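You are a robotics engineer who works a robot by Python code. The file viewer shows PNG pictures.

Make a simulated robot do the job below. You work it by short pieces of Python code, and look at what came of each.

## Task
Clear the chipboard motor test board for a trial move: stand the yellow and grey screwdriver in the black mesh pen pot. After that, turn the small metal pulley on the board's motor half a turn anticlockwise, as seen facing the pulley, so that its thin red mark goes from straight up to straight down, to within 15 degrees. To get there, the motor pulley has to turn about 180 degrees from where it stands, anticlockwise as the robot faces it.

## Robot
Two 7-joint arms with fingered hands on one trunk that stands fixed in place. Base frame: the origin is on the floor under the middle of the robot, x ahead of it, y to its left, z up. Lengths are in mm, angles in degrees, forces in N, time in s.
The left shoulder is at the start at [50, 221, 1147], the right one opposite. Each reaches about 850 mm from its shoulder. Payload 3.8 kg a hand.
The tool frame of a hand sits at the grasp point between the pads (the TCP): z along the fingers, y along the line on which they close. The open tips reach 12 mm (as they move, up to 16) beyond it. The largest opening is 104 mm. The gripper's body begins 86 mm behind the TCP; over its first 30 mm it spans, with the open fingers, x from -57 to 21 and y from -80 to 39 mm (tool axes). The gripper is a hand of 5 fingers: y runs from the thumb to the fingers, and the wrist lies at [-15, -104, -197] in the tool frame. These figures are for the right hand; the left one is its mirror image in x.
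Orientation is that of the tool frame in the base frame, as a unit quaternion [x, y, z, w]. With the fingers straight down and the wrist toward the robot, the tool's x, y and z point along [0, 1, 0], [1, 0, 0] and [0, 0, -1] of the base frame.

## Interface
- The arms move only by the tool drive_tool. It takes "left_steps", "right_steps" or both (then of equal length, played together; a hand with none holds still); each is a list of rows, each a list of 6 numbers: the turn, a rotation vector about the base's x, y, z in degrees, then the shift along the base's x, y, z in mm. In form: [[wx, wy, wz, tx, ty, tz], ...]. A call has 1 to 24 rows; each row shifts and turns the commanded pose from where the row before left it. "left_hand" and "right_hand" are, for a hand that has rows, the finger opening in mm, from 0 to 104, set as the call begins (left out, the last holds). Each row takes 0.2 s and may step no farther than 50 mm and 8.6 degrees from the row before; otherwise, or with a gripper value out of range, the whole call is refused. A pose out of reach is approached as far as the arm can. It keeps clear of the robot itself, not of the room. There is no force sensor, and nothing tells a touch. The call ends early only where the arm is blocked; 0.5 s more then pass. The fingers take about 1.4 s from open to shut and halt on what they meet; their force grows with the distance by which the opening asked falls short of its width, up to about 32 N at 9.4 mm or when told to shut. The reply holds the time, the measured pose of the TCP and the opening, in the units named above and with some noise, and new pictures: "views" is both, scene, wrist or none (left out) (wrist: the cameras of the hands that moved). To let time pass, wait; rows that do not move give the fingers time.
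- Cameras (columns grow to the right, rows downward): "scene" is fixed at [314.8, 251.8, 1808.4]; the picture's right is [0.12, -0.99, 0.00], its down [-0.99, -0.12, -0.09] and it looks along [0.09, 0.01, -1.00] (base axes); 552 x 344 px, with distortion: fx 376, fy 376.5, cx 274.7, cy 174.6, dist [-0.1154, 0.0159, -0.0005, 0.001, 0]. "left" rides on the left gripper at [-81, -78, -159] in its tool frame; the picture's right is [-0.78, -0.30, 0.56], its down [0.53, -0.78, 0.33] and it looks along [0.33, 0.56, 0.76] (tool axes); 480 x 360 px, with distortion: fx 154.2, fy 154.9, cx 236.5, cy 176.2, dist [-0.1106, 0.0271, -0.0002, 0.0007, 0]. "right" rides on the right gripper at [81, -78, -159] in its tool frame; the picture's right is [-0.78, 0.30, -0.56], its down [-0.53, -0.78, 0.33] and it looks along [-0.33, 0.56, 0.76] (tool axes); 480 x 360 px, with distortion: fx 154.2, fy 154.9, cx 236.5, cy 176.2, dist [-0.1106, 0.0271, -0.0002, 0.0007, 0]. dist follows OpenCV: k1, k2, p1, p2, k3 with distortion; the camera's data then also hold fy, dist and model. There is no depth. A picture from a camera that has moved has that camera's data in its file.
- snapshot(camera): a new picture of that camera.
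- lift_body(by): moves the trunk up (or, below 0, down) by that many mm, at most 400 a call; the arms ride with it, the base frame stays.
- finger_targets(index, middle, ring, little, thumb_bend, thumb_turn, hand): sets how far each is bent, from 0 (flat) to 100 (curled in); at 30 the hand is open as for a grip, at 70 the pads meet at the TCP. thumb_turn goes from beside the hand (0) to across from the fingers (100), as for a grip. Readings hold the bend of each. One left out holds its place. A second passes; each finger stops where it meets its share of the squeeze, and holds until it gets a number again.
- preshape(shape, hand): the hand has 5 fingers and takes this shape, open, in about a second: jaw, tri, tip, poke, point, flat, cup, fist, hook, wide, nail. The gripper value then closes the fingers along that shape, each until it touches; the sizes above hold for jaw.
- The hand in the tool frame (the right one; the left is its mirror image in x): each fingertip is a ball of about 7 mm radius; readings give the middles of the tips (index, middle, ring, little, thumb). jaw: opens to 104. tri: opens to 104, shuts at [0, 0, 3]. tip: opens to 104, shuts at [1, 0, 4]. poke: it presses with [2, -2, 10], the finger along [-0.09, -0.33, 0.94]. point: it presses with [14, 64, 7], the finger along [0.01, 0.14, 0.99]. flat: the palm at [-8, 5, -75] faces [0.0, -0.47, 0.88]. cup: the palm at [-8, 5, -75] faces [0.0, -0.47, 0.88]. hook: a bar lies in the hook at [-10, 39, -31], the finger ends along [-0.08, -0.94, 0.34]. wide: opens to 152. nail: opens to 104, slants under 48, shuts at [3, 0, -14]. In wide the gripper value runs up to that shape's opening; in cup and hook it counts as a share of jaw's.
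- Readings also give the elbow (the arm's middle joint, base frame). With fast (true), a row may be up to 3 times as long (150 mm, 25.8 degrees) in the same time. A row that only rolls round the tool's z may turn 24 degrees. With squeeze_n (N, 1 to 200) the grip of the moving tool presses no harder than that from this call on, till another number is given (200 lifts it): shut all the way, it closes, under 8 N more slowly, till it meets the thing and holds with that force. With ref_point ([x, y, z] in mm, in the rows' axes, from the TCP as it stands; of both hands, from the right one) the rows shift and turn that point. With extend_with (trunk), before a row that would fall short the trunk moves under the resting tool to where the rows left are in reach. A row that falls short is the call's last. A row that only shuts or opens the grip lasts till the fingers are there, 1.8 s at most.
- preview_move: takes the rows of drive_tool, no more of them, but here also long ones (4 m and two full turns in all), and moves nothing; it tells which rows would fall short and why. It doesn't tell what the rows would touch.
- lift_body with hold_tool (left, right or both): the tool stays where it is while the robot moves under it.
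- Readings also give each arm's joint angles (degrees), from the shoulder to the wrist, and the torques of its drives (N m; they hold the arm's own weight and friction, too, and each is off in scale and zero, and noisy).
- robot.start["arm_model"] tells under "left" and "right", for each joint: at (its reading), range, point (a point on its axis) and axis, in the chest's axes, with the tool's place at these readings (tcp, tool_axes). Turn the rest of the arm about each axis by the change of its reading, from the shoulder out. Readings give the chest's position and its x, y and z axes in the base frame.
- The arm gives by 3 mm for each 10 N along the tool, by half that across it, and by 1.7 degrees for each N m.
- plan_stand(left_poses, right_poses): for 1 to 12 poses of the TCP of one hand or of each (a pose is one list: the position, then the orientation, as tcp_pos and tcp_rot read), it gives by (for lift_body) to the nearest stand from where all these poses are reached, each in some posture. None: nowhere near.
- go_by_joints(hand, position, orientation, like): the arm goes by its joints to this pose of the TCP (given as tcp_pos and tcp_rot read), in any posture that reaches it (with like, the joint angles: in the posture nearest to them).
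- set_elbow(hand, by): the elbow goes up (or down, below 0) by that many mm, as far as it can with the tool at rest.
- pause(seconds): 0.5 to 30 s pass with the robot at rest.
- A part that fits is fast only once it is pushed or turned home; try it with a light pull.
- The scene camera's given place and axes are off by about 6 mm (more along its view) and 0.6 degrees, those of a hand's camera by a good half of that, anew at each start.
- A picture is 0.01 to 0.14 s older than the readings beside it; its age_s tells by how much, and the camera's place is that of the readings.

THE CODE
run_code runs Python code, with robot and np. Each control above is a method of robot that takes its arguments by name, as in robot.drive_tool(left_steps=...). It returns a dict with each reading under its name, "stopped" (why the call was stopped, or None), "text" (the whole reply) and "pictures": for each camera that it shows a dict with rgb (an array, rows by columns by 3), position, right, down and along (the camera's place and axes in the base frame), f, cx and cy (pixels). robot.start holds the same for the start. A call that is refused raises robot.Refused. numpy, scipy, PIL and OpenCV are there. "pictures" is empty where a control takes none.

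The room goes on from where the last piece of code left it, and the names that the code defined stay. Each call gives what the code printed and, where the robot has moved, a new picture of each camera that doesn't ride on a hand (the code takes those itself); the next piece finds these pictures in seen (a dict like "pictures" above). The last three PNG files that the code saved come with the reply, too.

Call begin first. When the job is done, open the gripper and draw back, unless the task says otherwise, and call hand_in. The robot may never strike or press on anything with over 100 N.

Request:
begin()

```text
The code runs in /workdir/runs/start0.
t: 0.0
left_tcp_pos: [354.8, 479.6, 1079.3]
left_tcp_rot: [0.707, 0.707, 0.0, 0.0]
left_width: 103.7
left_shape: jaw
left_bend: [30.0, 30.0, 30.0, 30.0, 30.0, 97.0]
left_fingertips: [[-6.0, 57.7, 3.2], [11.8, 58.8, 4.1], [28.6, 59.6, 0.0], [43.4, 56.8, -18.4], [0.1, -59.4, 1.4]]
left_joint angles: [7.6, 56.0, 52.8, 120.1, 70.9, -110.9, 1.9]
left_joint torques: [5.26, 12.94, 3.16, 2.11, -0.02, 0.78, 0.0]
left_elbow: [67.5, 476.7, 1004.1]
right_tcp_pos: [430.0, 17.5, 1109.6]
right_tcp_rot: [0.707, 0.707, 0.0, 0.001]
right_width: 103.6
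right_shape: jaw
right_bend: [30.0, 30.0, 30.0, 30.0, 30.0, 97.0]
right_fingertips: [[6.4, 57.4, 3.9], [-11.0, 58.7, 3.4], [-27.3, 59.4, 0.5], [-42.9, 56.7, -19.4], [-0.1, -58.5, 1.7]]
right_joint angles: [97.3, 18.8, -61.1, 113.8, 60.4, -115.2, 79.0]
right_joint torques: [18.36, 0.9, 8.48, -1.32, -1.1, 0.31, -0.12]
right_elbow: [337.4, -292.9, 1158.1]
trunk travel left (down, up): [-225.0, 231.0]
chest position: [11.2, -0.2, 1152.1]
chest axes: [[0.99, 0.0, -0.141], [0.0, 1.0, -0.0001], [0.141, 0.0001, 0.99]]
at 0 s; pictures: scene
```

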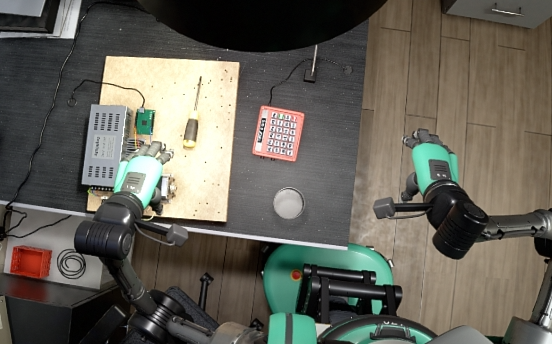

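```python
from PIL import Image
import json
print({k:(v if k not in('pictures','arm_model','text') else '...') for k,v in robot.start.items()})
print(robot.start['arm_model'])
def save(p,name,scale=2,crop=None):
    im=Image.fromarray(np.asarray(p['rgb']).astype(np.uint8))
    if crop: im=im.crop(crop)
    im=im.resize((int(im.width*scale),int(im.height*scale)),Image.LANCZOS)
    im.save(name)
P0={}
for c in ['scene','left','right']:
    r=robot.snapshot(camera=c)
    P0[c]=r['pictures'][c]
    print(c,{k:v for k,v in P0[c].items() if k!='rgb'})
    save(P0[c],f'{c}0.png',3 if c=='scene' else 2.5)
```

```text
{'stopped': None, 'text': '...', 't': 0.0, 'left_tcp_pos': [354.8, 479.6, 1079.3], 'left_tcp_rot': [0.707, 0.707, 0.0, 0.0], 'left_width': 103.7, 'left_shape': 'jaw', 'left_bend': [30.0, 30.0, 30.0, 30.0, 30.0, 97.0], 'left_fingertips': [[-6.0, 57.7, 3.2], [11.8, 58.8, 4.1], [28.6, 59.6, 0.0], [43.4, 56.8, -18.4], [0.1, -59.4, 1.4]], 'left_joint angles': [7.6, 56.0, 52.8, 120.1, 70.9, -110.9, 1.9], 'left_joint torques': [5.26, 12.94, 3.16, 2.11, -0.02, 0.78, 0.0], 'left_elbow': [67.5, 476.7, 1004.1], 'right_tcp_pos': [430.0, 17.5, 1109.6], 'right_tcp_rot': [0.707, 0.707, 0.0, 0.001], 'right_width': 103.6, 'right_shape': 'jaw', 'right_bend': [30.0, 30.0, 30.0, 30.0, 30.0, 97.0], 'right_fingertips': [[6.4, 57.4, 3.9], [-11.0, 58.7, 3.4], [-27.3, 59.4, 0.5], [-42.9, 56.7, -19.4], [-0.1, -58.5, 1.7]], 'right_joint angles': [97.3, 18.8, -61.1, 113.8, 60.4, -115.2, 79.0], 'right_joint torques': [18.36, 0.9, 8.48, -1.32, -1.1, 0.31, -0.12], 'right_elbow': [337.4, -292.9, 1158.1], 'trunk travel left (down, up)': [-225.0, 231.0], 'chest position': [11.2, -0.2, 1152.1], 'chest axes': [[0.99, 0.0, -0.141], [0.0, 1.0, -0.0001], [0.141, 0.0001, 0.99]], 'pictures': '...', 'arm_model':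 '...'}
{'left': {'at': [7.62, 56.01, 52.79, 120.08, 70.89, -110.94, 1.86], 'range': [[-66.0, 170.0], [-23.0, 147.0], [-147.0, 147.0], [2.0, 144.0], [-164.0, 164.0], [-115.0, 115.0], [-172.0, 172.0]], 'point': [[39.7, 151.9, 0.2], [39.7, 221.0, 0.3], [46.2, 293.6, -48.3], [76.5, 476.3, -139.8], [128.6, 500.9, -47.2], [219.0, 494.1, 156.6], [258.0, 494.1, 117.7]], 'axis': [[0.0, -1.0, -0.0001], [0.9911, 0.0, 0.1328], [-0.0743, -0.8292, 0.554], [0.856, -0.3381, -0.3912], [-0.4056, 0.0304, -0.9136], [-0.0229, -0.9995, -0.0231], [-0.7084, -0.0001, 0.7058]], 'slides': [False, False, False, False, False, False, False], 'tcp': [350.3, 479.1, -24.0], 'tool_axes': [[-0.0001, 1.0, 0.0], [0.99, 0.0001, 0.141], [0.141, 0.0, -0.99]]}, 'right': {'at': [97.27, 18.84, -61.11, 113.84, 60.42, -115.17, 78.98], 'range': [[-66.0, 170.0], [-23.0, 147.0], [-147.0, 147.0], [2.0, 144.0], [-164.0, 164.0], [-115.0, 115.0], [-172.0, 172.0]], 'point': [[39.7, -152.2, 0.2], [39.7, -221.2, 0.2], [122.0, -249.5, 10.7], [320.4, -291.0, 50.5], [329.6, -196.6, 104.3], [289.7, 1.5, 198.5], [328.6, 1.5, 159.7]], 'axis': [[0.0, -1.0, -0.0001], [0.1268, 0.0001, -0.9919], [0.9388, -0.3229, 0.12], [-0.2658, -0.4574, 0.8486], [-0.179, 0.8884, 0.4227], [0.6926, -0.1913, 0.6955], [0.7085, -0.0001, -0.7057]], 'slides': [False, False, False, False, False, False, False], 'tcp': [420.9, 16.5, 18.0], 'tool_axes': [[0.0001, 1.0, 0.0], [0.99, -0.0001, 0.1412], [0.1412, 0.0, -0.99]]}}
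scene {'position': array([ 314.8,  251.8, 1808.4]), 'right': array([ 0.1223, -0.9925,  0.    ]), 'down': array([-0.9888, -0.1219, -0.0861]), 'along': array([ 0.0855,  0.0105, -0.9963]), 'f': 376.0, 'cx': 274.7, 'cy': 174.6, 'fy': 376.5, 'dist': array([-0.1154,  0.0159, -0.0005,  0.001 ,  0.    ]), 'model': 'radial', 'age_s': 0.073}
left {'position': array([ 276.7,  397.8, 1236.3]), 'right': array([-0.2947, -0.7769, -0.5564]), 'down': array([-0.7774,  0.5336, -0.3332]), 'along': array([ 0.5557,  0.3344, -0.7611]), 'f': 154.2, 'cx': 236.5, 'cy': 176.2, 'fy': 154.9, 'dist': array([-0.1106,  0.0271, -0.0002,  0.0007,  0.    ]), 'model': 'radial', 'age_s': 0.018}
right {'position': array([ 352.4,   98.9, 1270.4]), 'right': array([ 0.296 , -0.7765,  0.5562]), 'down': array([-0.7767, -0.5347, -0.333 ]), 'along': array([ 0.556 , -0.3335, -0.7614]), 'f': 154.2, 'cx': 236.5, 'cy': 176.2, 'fy': 154.9, 'dist': array([-0.1106,  0.0271, -0.0002,  0.0007,  0.    ]), 'model': 'radial', 'age_s': 0.044}
at 0 s; pictures: scene0.png, left0.png, right0.png
```

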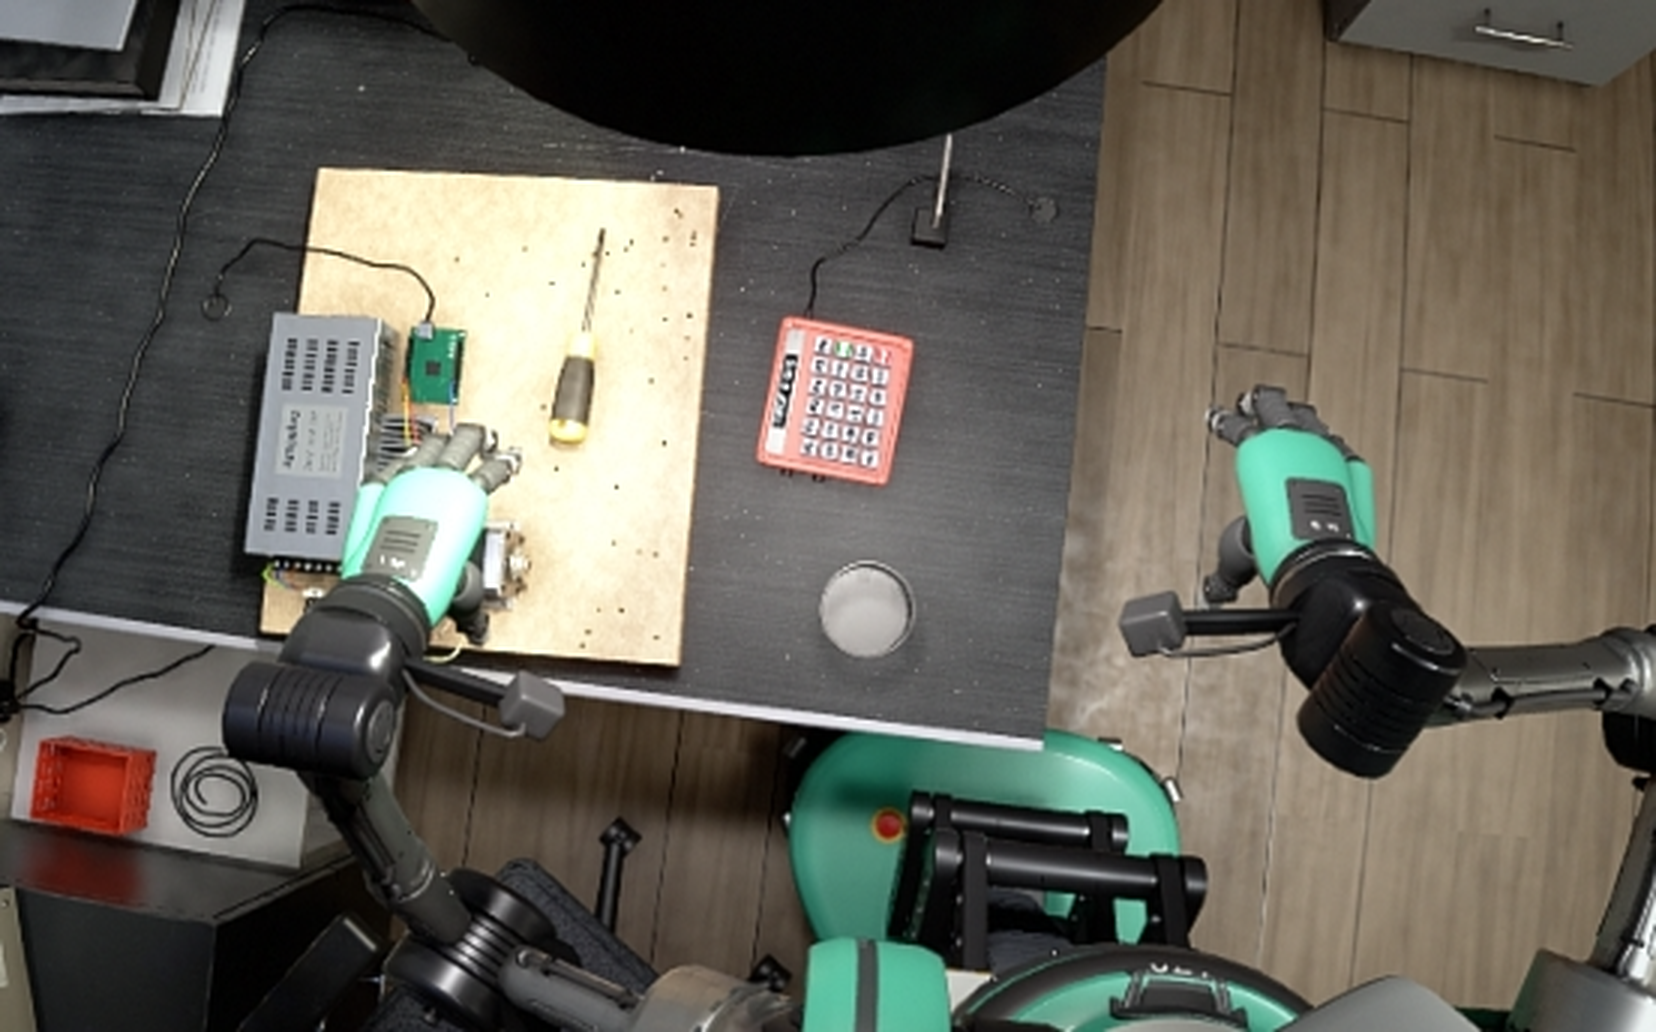

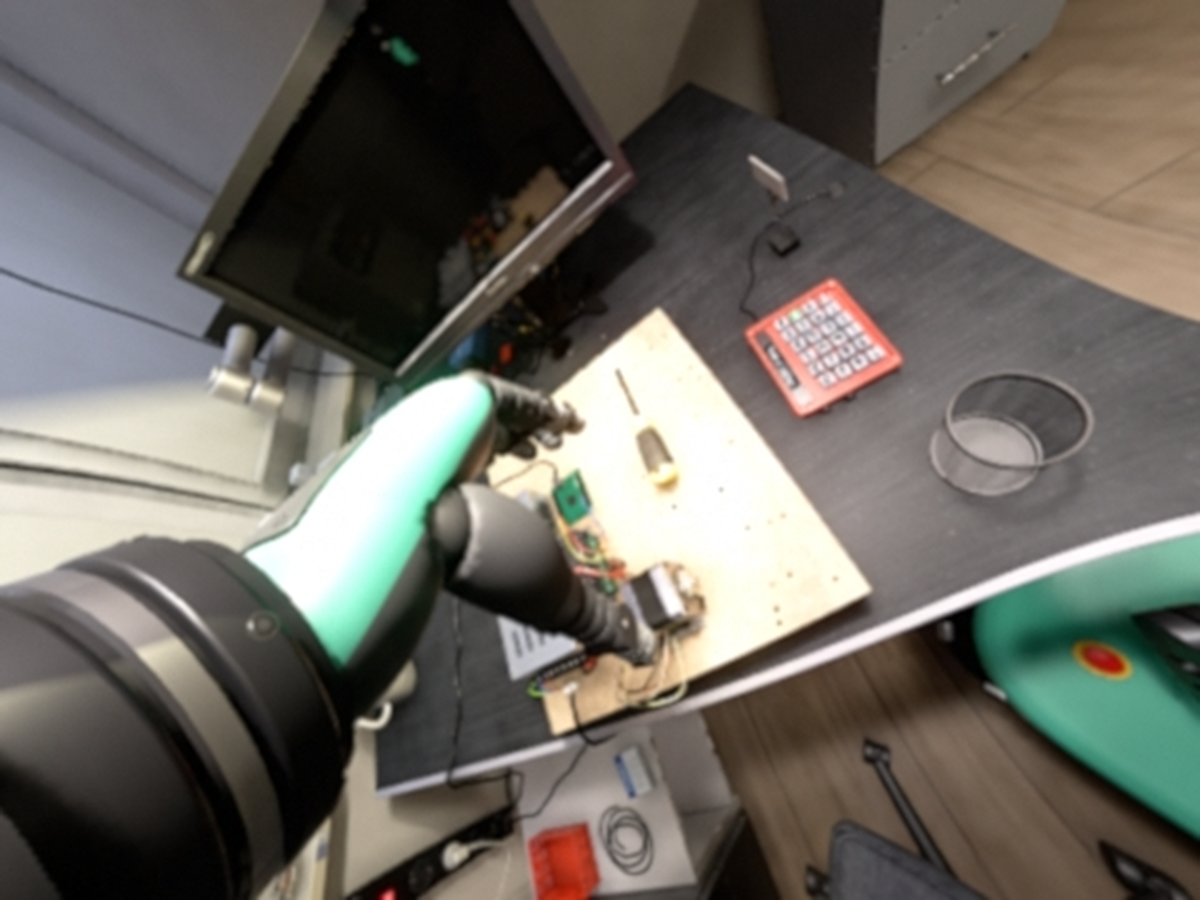

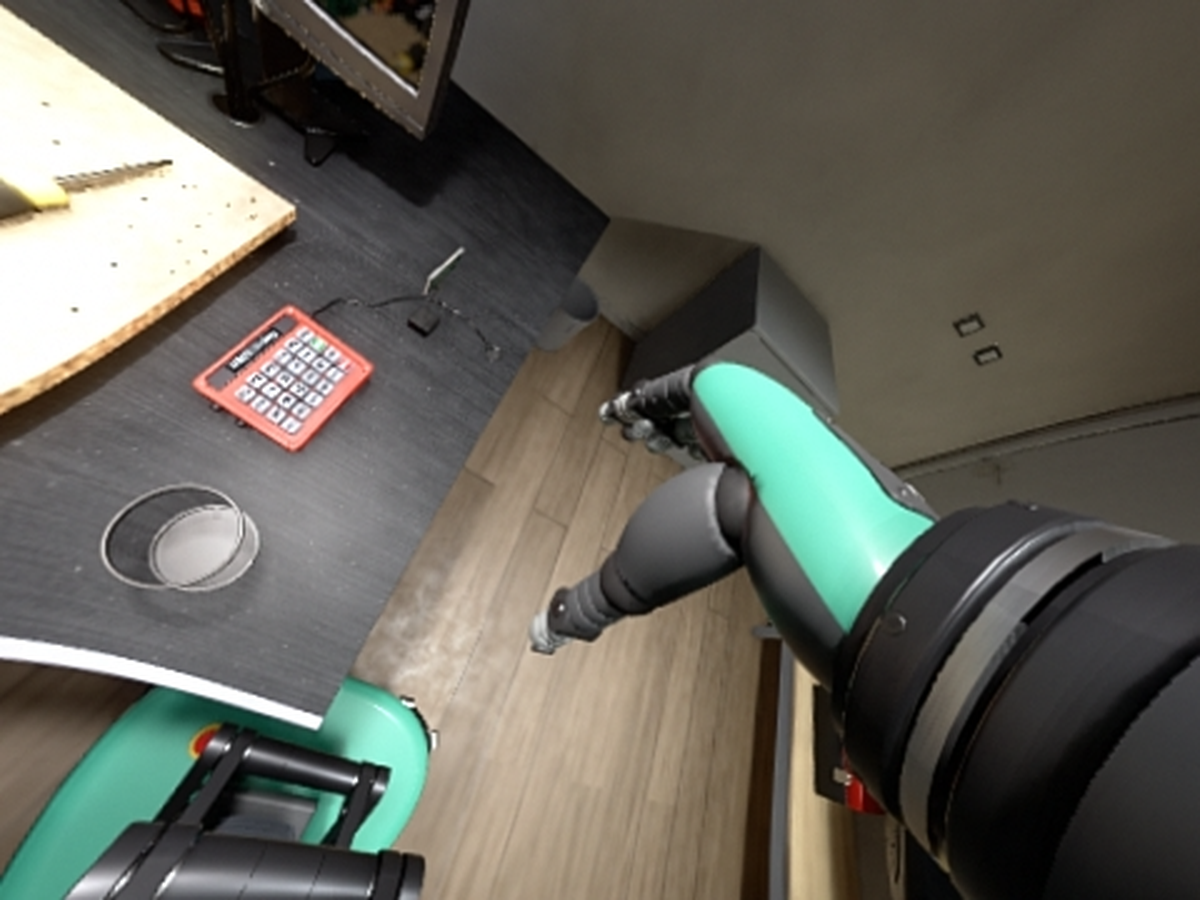

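```python
import cv2
from scipy.spatial.transform import Rotation as Rot
def K(p): return np.array([[p['f'],0,p['cx']],[0,p.get('fy',p['f']),p['cy']],[0,0,1.]])
def ray(p,u,v):
    n=cv2.undistortPointsIter(np.array([[[u,v]]],float),K(p),np.array(p['dist'],float),None,None,(cv2.TERM_CRITERIA_COUNT|cv2.TERM_CRITERIA_EPS,100,1e-9))[0,0]
    d=n[0]*np.array(p['right'])+n[1]*np.array(p['down'])+np.array(p['along'])
    return np.array(p['position'],float),d/np.linalg.norm(d)
def proj(p,X):
    X=np.atleast_2d(X)-np.array(p['position'])
    c=np.stack([X@np.array(p['right']),X@np.array(p['down']),X@np.array(p['along'])],1)
    uv,_=cv2.projectPoints(c,np.zeros(3),np.zeros(3),K(p),np.array(p['dist'],float))
    return uv[:,0]
def un(U,V,s,o=(0,0)): return (U+.5)/s-.5+o[0],(V+.5)/s-.5+o[1]
def tri(obs):
    A=np.zeros((3,3));b=np.zeros(3);R=[]
    for p,uv in obs:
        o,d=ray(p,*uv);M=np.eye(3)-np.outer(d,d);A+=M;b+=M@o;R.append((o,d))
    X=np.linalg.solve(A,b)
    return X.round(1),[round(float(np.linalg.norm(np.cross(X-o,d))),1) for o,d in R]
def onz(p,uv,z):
    o,d=ray(p,*uv);return (o+d*(z-o[2])/d[2]).round(1)
S,L,R=P0['scene'],P0['left'],P0['right']
print('board FR',tri([(S,un(718,186,3)),(L,un(660,308,2.5)),(R,un(296,207,2.5))]))
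print('board NR',tri([(S,un(680,665,3)),(L,un(870,590,2.5))]))
print('tip',tri([(S,un(603,229,3)),(L,un(617,370,2.5)),(R,un(172,161,2.5))]))
print('butt',tri([(S,un(567,442,3)),(L,un(668,483,2.5))]))
print('pot rim c',tri([(S,un(867,608,3)),(L,un(1019,420,2.5)),(R,un(172,537,2.5))]))
print('pot bot c',tri([(S,un(864,612,3)),(L,un(986,455,2.5)),(R,un(204,547,2.5))]))
print('table corner',tri([(S,un(1043,745,3)),(R,un(320,720,2.5))]))
print('keypad NL',tri([(S,un(757,461,3)),(L,un(801,416,2.5)),(R,un(194,382,2.5))]))
print('pulley',tri([(S,un(520,565,3)),(L,un(690,585,2.5))]))
print('monitor BR',tri([(L,un(634,178,2.5)),(R,un(422,138,2.5))]))
save(S,'a.png',8,(140,60,240,230))
save(L,'b.png',8,(200,130,330,300))
```

```text
board FR (array([699.8, 397.2, 830.7]), [7.9, 5.4, 9.6])
board NR (array([270.1, 379.2, 797.6]), [9.6, 9.6])
tip (array([647.4, 493.6, 835.4]), [9.0, 5.1, 10.5])
butt (array([436.3, 486.7, 885.1]), [3.2, 3.2])
pot rim c (array([339.2, 222.1, 858.7]), [9.0, 1.9, 7.7])
pot bot c (array([339.2, 222.2, 770.4]), [11.6, 2.7, 9.5])
table corner (array([226.7,  29.8, 681.3]), [10.1, 10.1])
keypad NL (array([465.9, 334.6, 785.2]), [13.0, 4.8, 11.7])
pulley (array([328.9, 492.1, 944.1]), [0.6, 0.6])
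monitor BR (array([845.6, 326.1, 927.8]), [0.8, 0.8])
at 0 s; pictures: a.png, b.png
```

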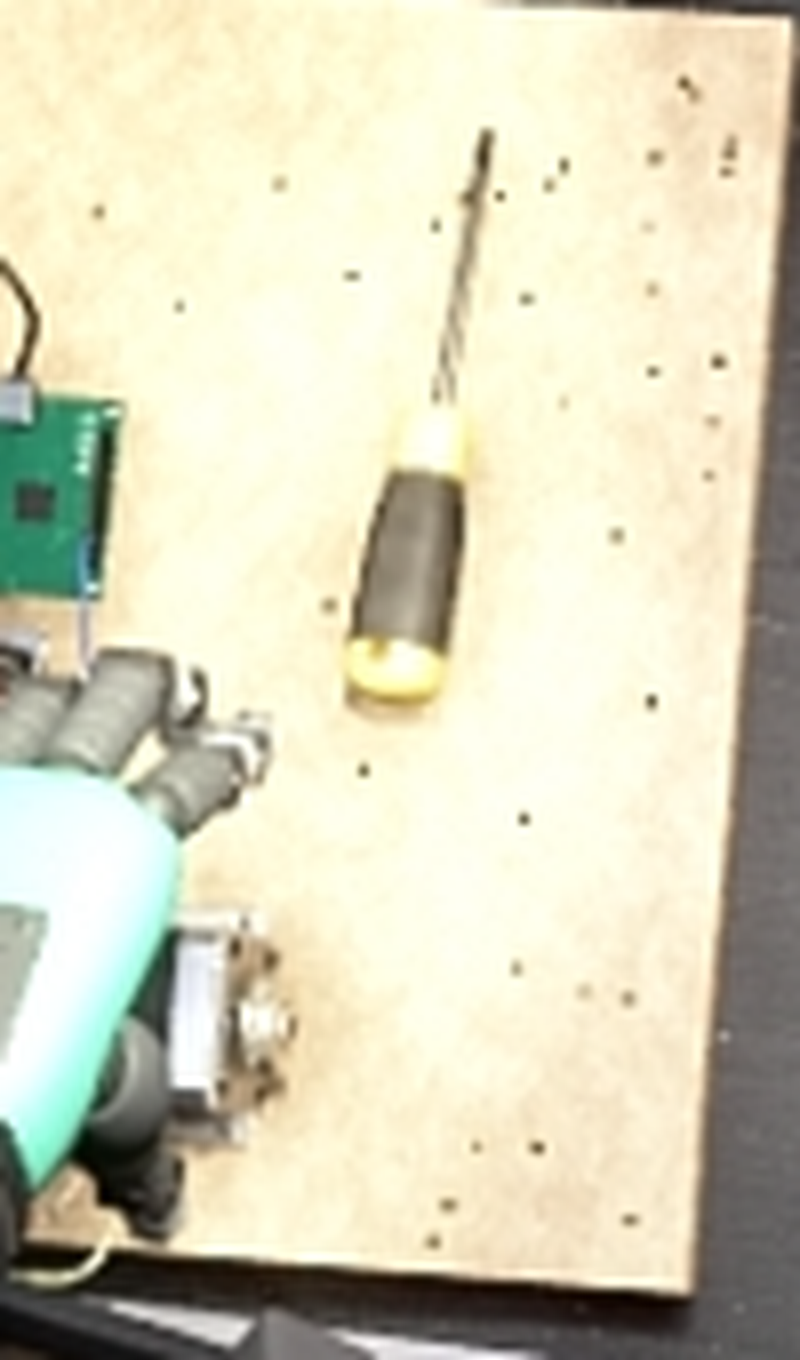

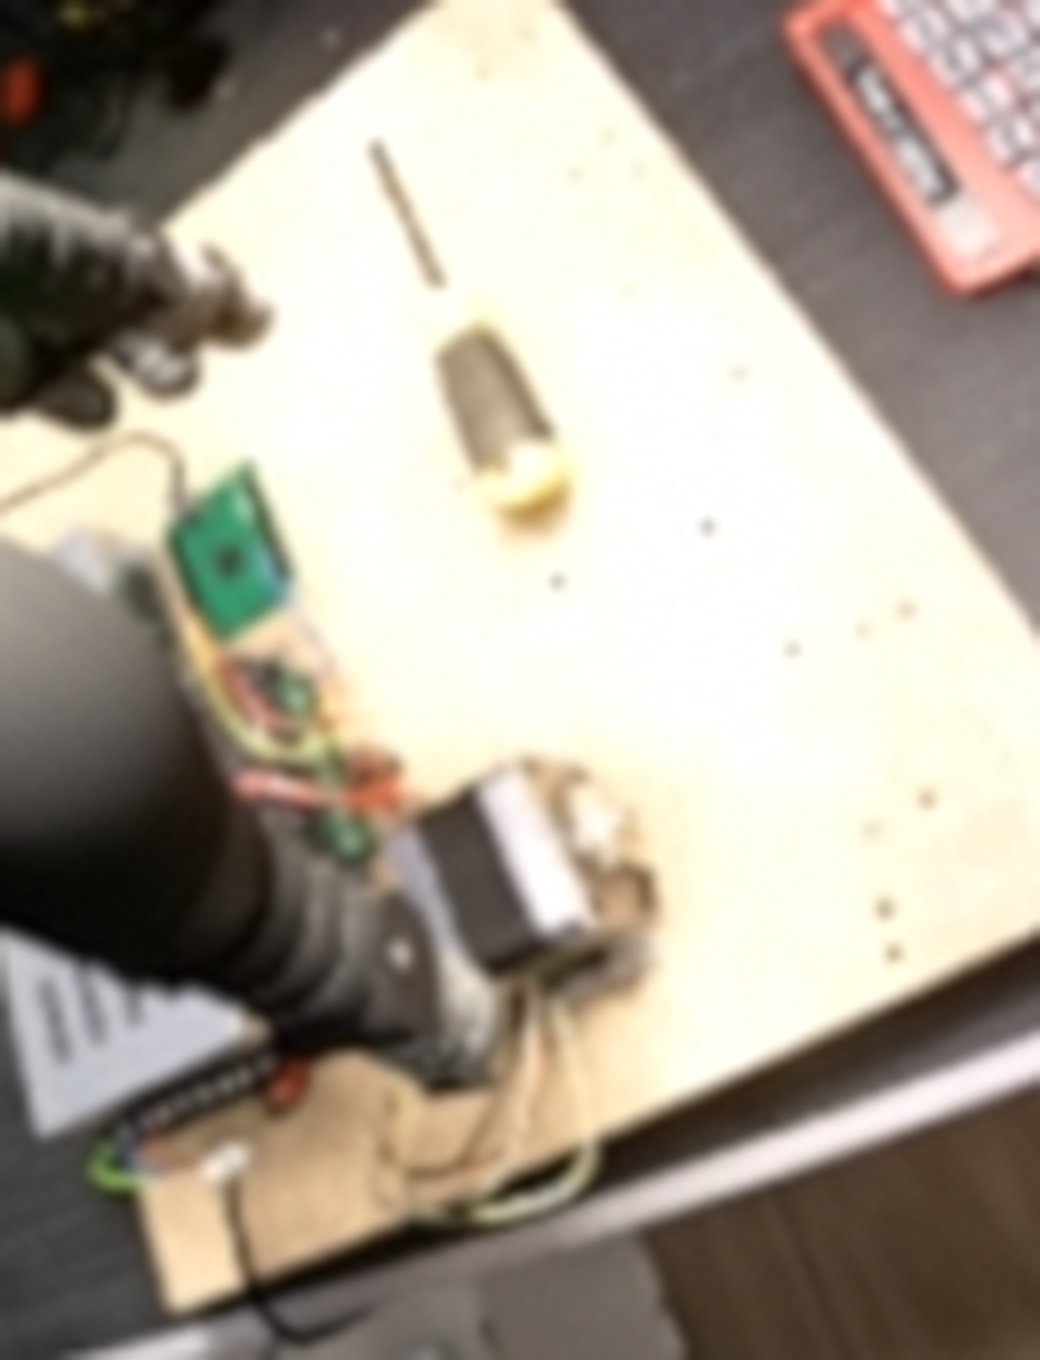

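```python
import pickle
ST=dict(robot.start)
def upd(r):
    global ST
    for k,v in r.items():
        if k not in('pictures','text'): ST[k]=v
    if r.get('stopped'): print('STOPPED:',r['stopped'])
    return r
def pose(h): return np.array(ST[h+'_tcp_pos'],float),Rot.from_quat(ST[h+'_tcp_rot'])
def axes(y,z):
    z=np.array(z,float);z/=np.linalg.norm(z);y=np.array(y,float);y-=z*(y@z);y/=np.linalg.norm(y)
    return Rot.from_matrix(np.stack([np.cross(y,z),y,z],1))
R0=axes([1,0,0],[0,0,-1])
def rz(a): return Rot.from_euler('z',a,degrees=True)
def ry(a): return Rot.from_euler('y',a,degrees=True)
def rx(a): return Rot.from_euler('x',a,degrees=True)
def rows_to(h,pos,Rm=None,mm=35,dg=6,start=None):
    p,r=start or pose(h)
    d=np.array(pos,float)-p
    w=(Rm*r.inv()).as_rotvec(degrees=True) if Rm is not None else np.zeros(3)
    n=int(max(1,np.ceil(np.linalg.norm(d)/mm),np.ceil(np.linalg.norm(w)/dg)))
    return [list(map(float,np.r_[w,d]/n)) for _ in range(n)]
def show(h):
    p,r=pose(h)
    print(h,p,'x',r.as_matrix()[:,0].round(2),'y',r.as_matrix()[:,1].round(2),'z',r.as_matrix()[:,2].round(2),'w',ST[h+'_width'],'J',ST[h+'_joint angles'],'elb',ST[h+'_elbow'])
def goto(h,pos,Rm=None,mm=35,dg=6,quiet=False,**kw):
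    rows=rows_to(h,pos,Rm,mm,dg)
    for i in range(0,len(rows),24):
        r=upd(robot.drive_tool(**{h+'_steps':rows[i:i+24]},**kw))
        if r['stopped']: break
    if not quiet: show(h)
    return r
def prev(h,pos,Rm=None,mm=60,dg=10):
    r=robot.preview_move(**{h+'_steps':rows_to(h,pos,Rm,mm,dg)});print(r['text'])
V={}
def snap(c,name=None):
    r=upd(robot.snapshot(camera=c));p=dict(r['pictures'][c]);p['cam']=c
    if c!='scene': p['tcp']=pose(c)
    if name: V[name]=p
    return p
for c,n in [('scene','S0'),('left','L0'),('right','R0')]:
    V[n]=dict(P0[c]);V[n]['cam']=c
    if c!='scene': V[n]['tcp']=pose(c)
r=goto('left',[430,380,1050],R0)
print(r['text'])
save(snap('left','L1'),'a.png',2.5)
save(snap('scene','S1'),'b.png',6,(60,40,260,240))
```

```text
left [ 430.1  377.6 1051.1] x [0. 1. 0.] y [ 1.    0.   -0.01] z [-0.01  0.   -1.  ] w 103.7 J [2.5, 73.7, 33.4, 124.9, 74.2, -88.6, 24.9] elb [67.0, 506.2, 1078.8]
t: 1.3
left_tcp_pos: [430.1, 377.6, 1051.1]
left_tcp_rot: [0.707, 0.707, -0.002, -0.003]
left_width: 103.7
left_shape: jaw
left_bend: [30.0, 30.0, 30.0, 30.0, 30.0, 97.0]
left_fingertips: [[-6.0, 57.7, 3.2], [11.8, 58.8, 4.1], [28.6, 59.6, 0.0], [43.4, 56.8, -18.4], [0.1, -59.4, 1.4]]
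left_joint angles: [2.5, 73.7, 33.4, 124.9, 74.2, -88.6, 24.9]
left_joint torques: [6.74, 11.43, 5.93, 0.86, -0.41, 0.74, -0.06]
left_elbow: [67.0, 506.2, 1078.8]
right_tcp_pos: [430.4, 17.3, 1109.3]
right_tcp_rot: [0.707, 0.707, 0.0, 0.001]
right_width: 103.6
right_shape: jaw
right_bend: [30.0, 30.0, 30.0, 30.0, 30.0, 97.0]
right_fingertips: [[6.4, 57.4, 3.9], [-11.0, 58.7, 3.4], [-27.3, 59.4, 0.5], [-42.9, 56.7, -19.4], [-0.1, -58.5, 1.7]]
right_joint angles: [97.4, 18.8, -61.1, 113.8, 60.5, -115.3, 79.0]
right_joint torques: [18.01, 0.95, 8.7, -1.24, -1.04, 0.42, -0.1]
right_elbow: [333.7, -288.5, 1157.9]
left joints allow a turn about the tool's z of: [190.0, -160.0]
trunk travel left (down, up): [-225.0, 231.0]
chest position: [12.0, -1.0, 1151.5]
chest axes: [[0.9898, 0.0001, -0.1422], [-0.0001, 1.0, 0.0002], [0.1422, -0.0001, 0.9898]]
at 1 s; pictures: scene, a.png, b.png
```

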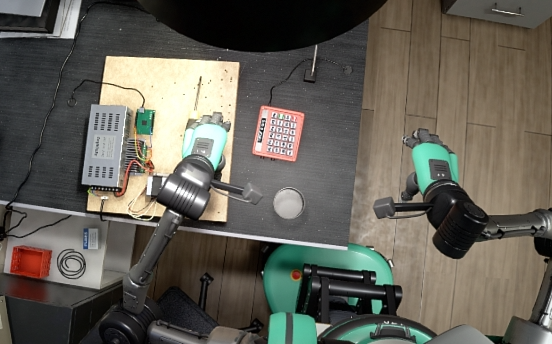

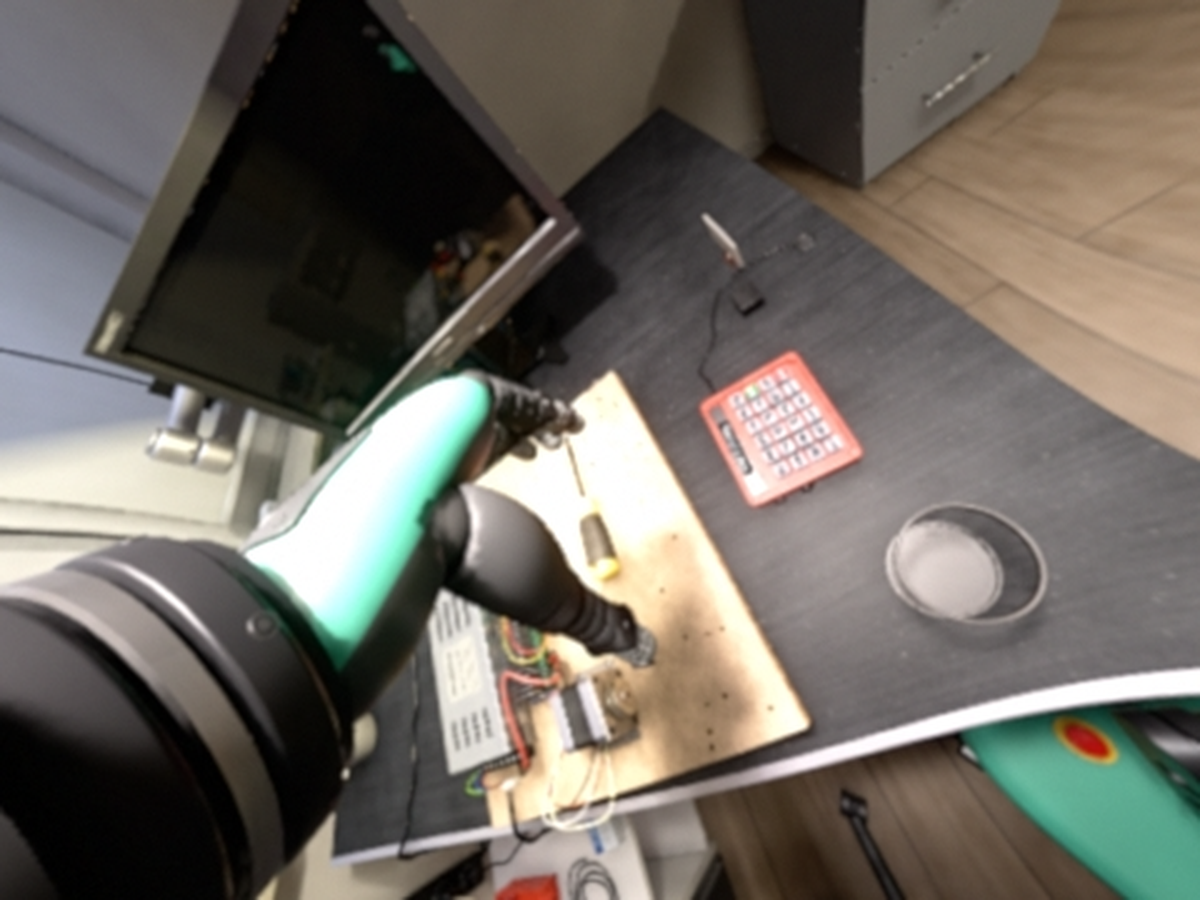

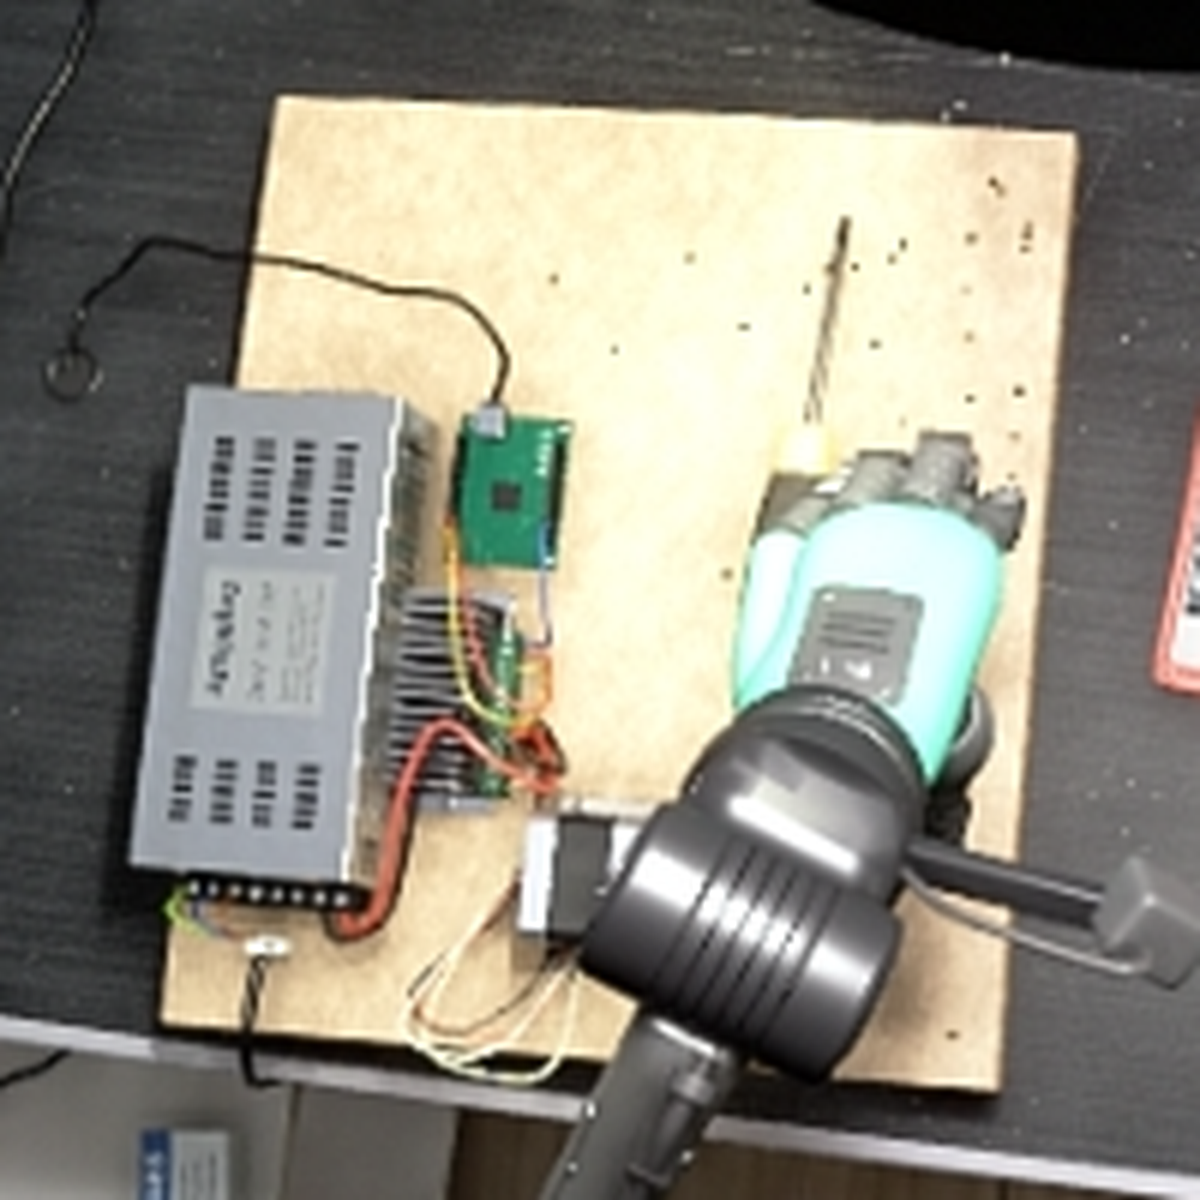

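```python
goto('left',[450,560,1060],rz(-40)*R0)
save(snap('left','L2'),'a.png',2.5)
goto('left',[400,720,1100],rz(-30)*R0)
snap('left','L3')
prev('right',[430,250,1030],rz(70)*R0)
save(snap('scene','S2'),'b.png',6,(60,40,260,240))
save(V['L3'],'c.png',2.5)
```

```text
left [ 450.4  564.5 1059.5] x [ 0.64  0.77 -0.  ] y [ 0.77 -0.64  0.01] z [ 0.   -0.01 -1.  ] w 103.7 J [3.9, 99.0, 11.9, 68.8, 127.6, -80.6, -58.8] elb [83.1, 509.9, 1194.7]
left [ 406.   693.2 1092.4] x [0.53 0.85 0.  ] y [ 0.85 -0.53  0.  ] z [ 0.  0. -1.] w 103.7 J [-43.7, 116.6, 28.0, 11.1, 157.0, -98.6, -83.6] elb [177.2, 475.1, 1214.7]
every row is in reach
right fingertips at the last pose, as now bent (base frame): [[445.0, 306.0, 1028.0], [461.0, 301.0, 1027.0], [477.0, 295.0, 1031.0], [490.0, 288.0, 1050.0], [410.0, 194.0, 1030.0]]
at 5 s; pictures: scene, a.png, b.png, c.png
```

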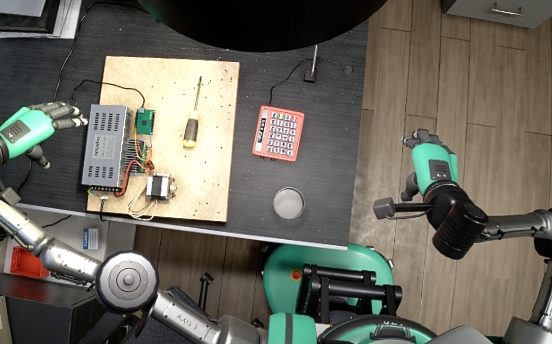

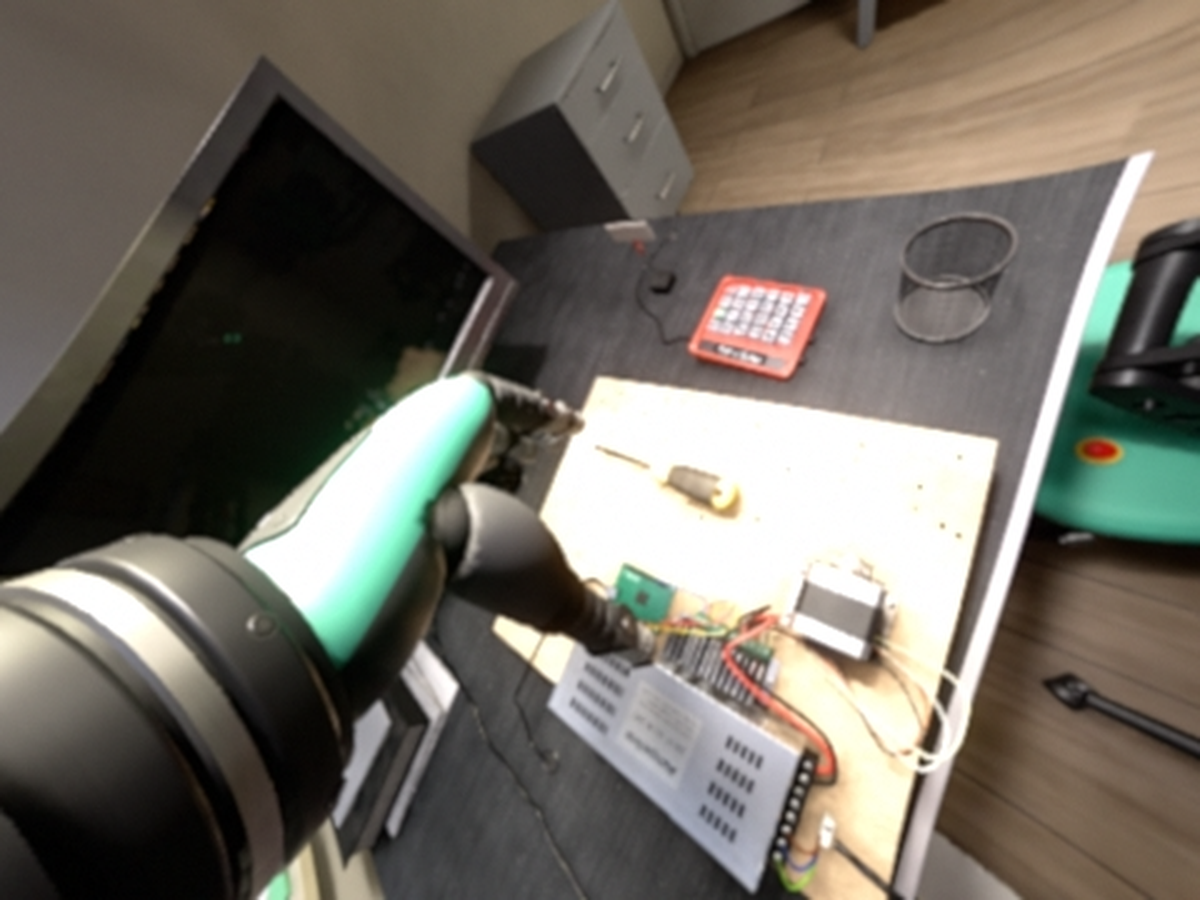

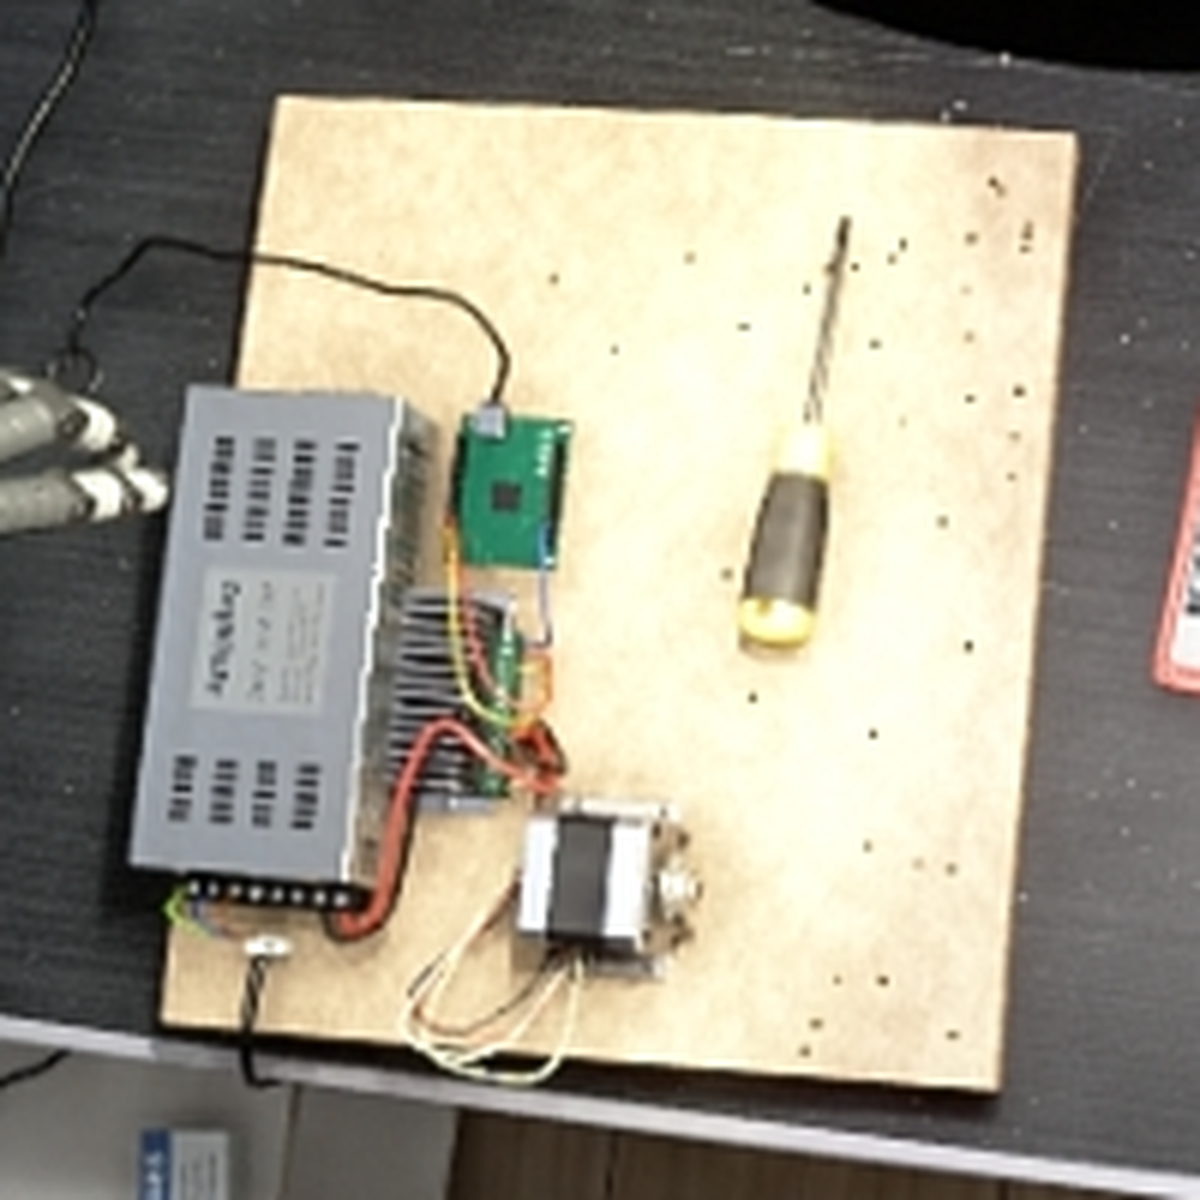

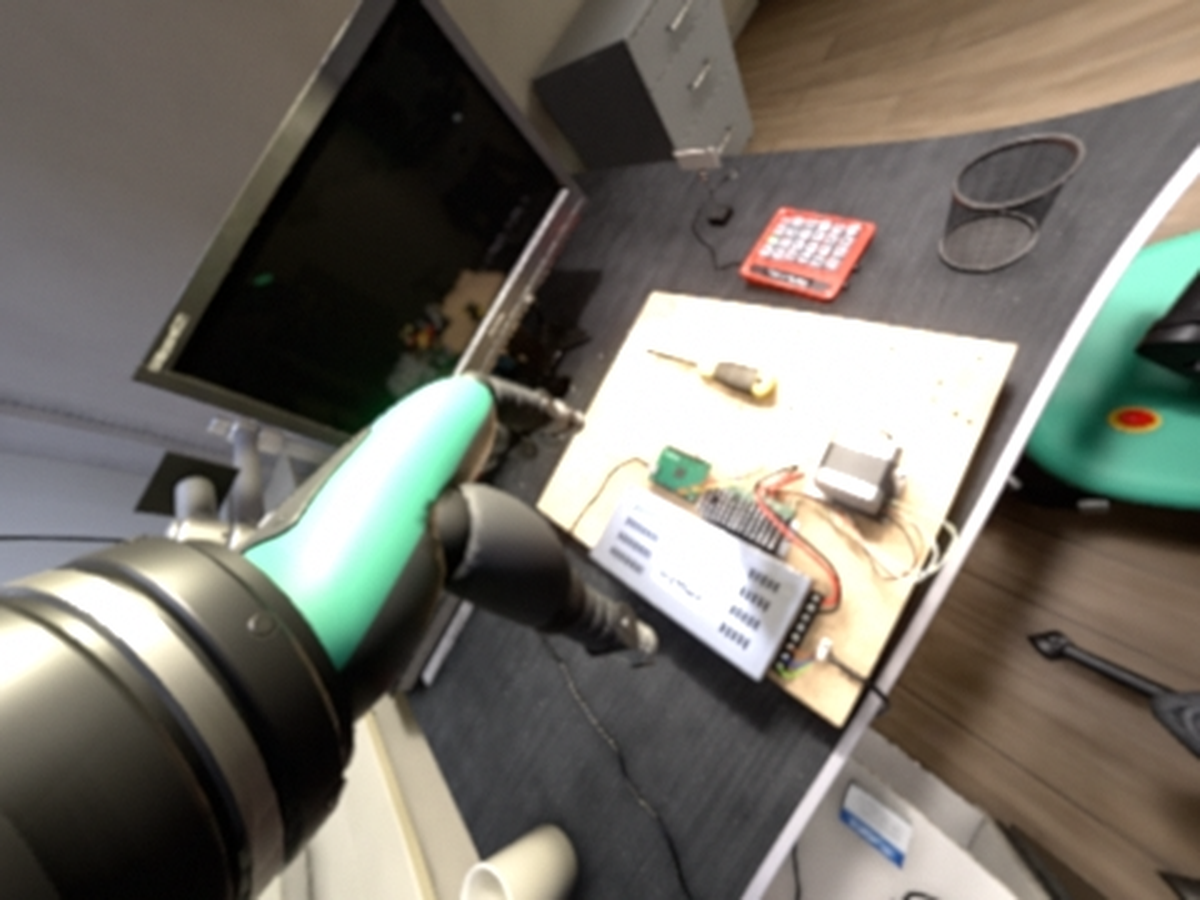

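```python
goto('right',[430,250,1030],rz(70)*R0)
save(snap('right','R1'),'a.png',2.5)
prev('right',[480,370,980],rz(80)*ry(-35)*R0)
```

```text
right [ 431.   248.2 1031.4] x [-0.94  0.34  0.  ] y [ 0.34  0.94 -0.  ] z [-0. -0. -1.] w 103.9 J [97.4, -5.0, -75.6, 78.1, 78.1, -68.1, 13.4] elb [340.2, -167.3, 1150.7]
every row is in reach
right fingertips at the last pose, as now bent (base frame): [[482.0, 421.0, 1011.0], [499.0, 419.0, 1011.0], [515.0, 414.0, 1014.0], [528.0, 399.0, 1028.0], [471.0, 325.0, 944.0]]
at 8 s; pictures: scene, a.png
```

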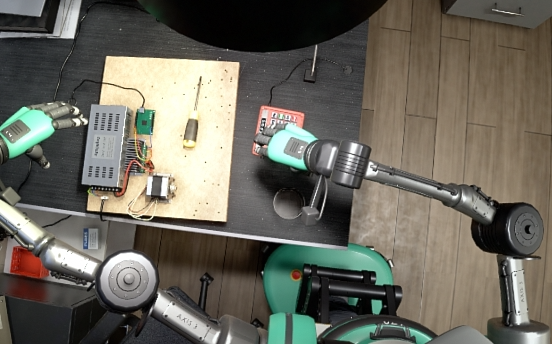

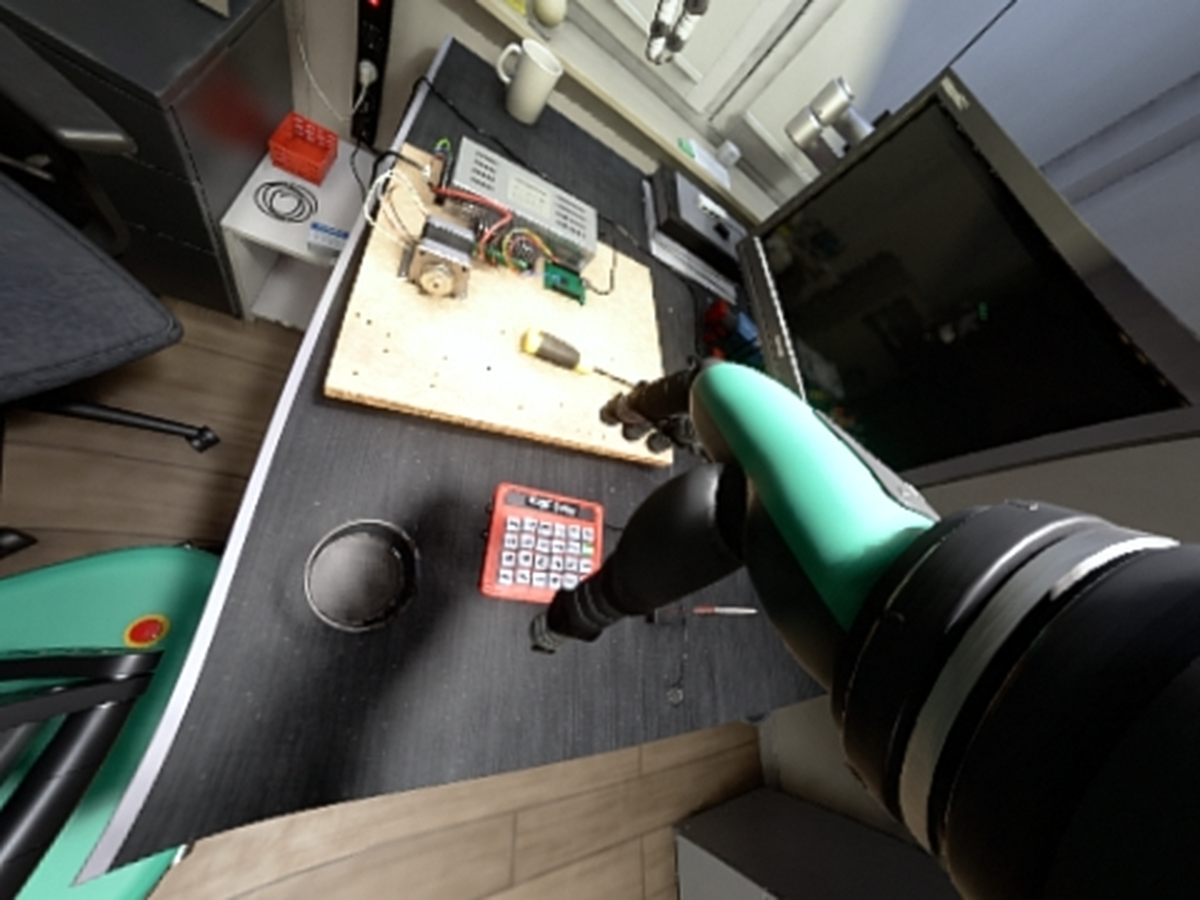

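```python
goto('right',[470,400,1020],rz(80)*ry(-45)*R0)
p=snap('right','R2');print(p['position'])
save(p,'a.png',2.5)
uv=proj(p,[340,520,860])[0];print(uv)
save(p,'b.png',10,(int(uv[0])-50,int(uv[1])-50,int(uv[0])+50,int(uv[1])+50))
```

```text
right [ 469.3  401.6 1019.4] x [-0.98  0.18 -0.  ] y [0.12 0.7  0.71] z [ 0.12  0.7  -0.71] w 103.9 J [80.0, -16.5, -77.1, 56.9, 101.9, -16.0, -36.7] elb [311.1, -110.6, 1067.8]
[ 358.8  251.7 1076.6]
[106.90800708 206.15507995]
at 10 s; pictures: scene, a.png, b.png
```

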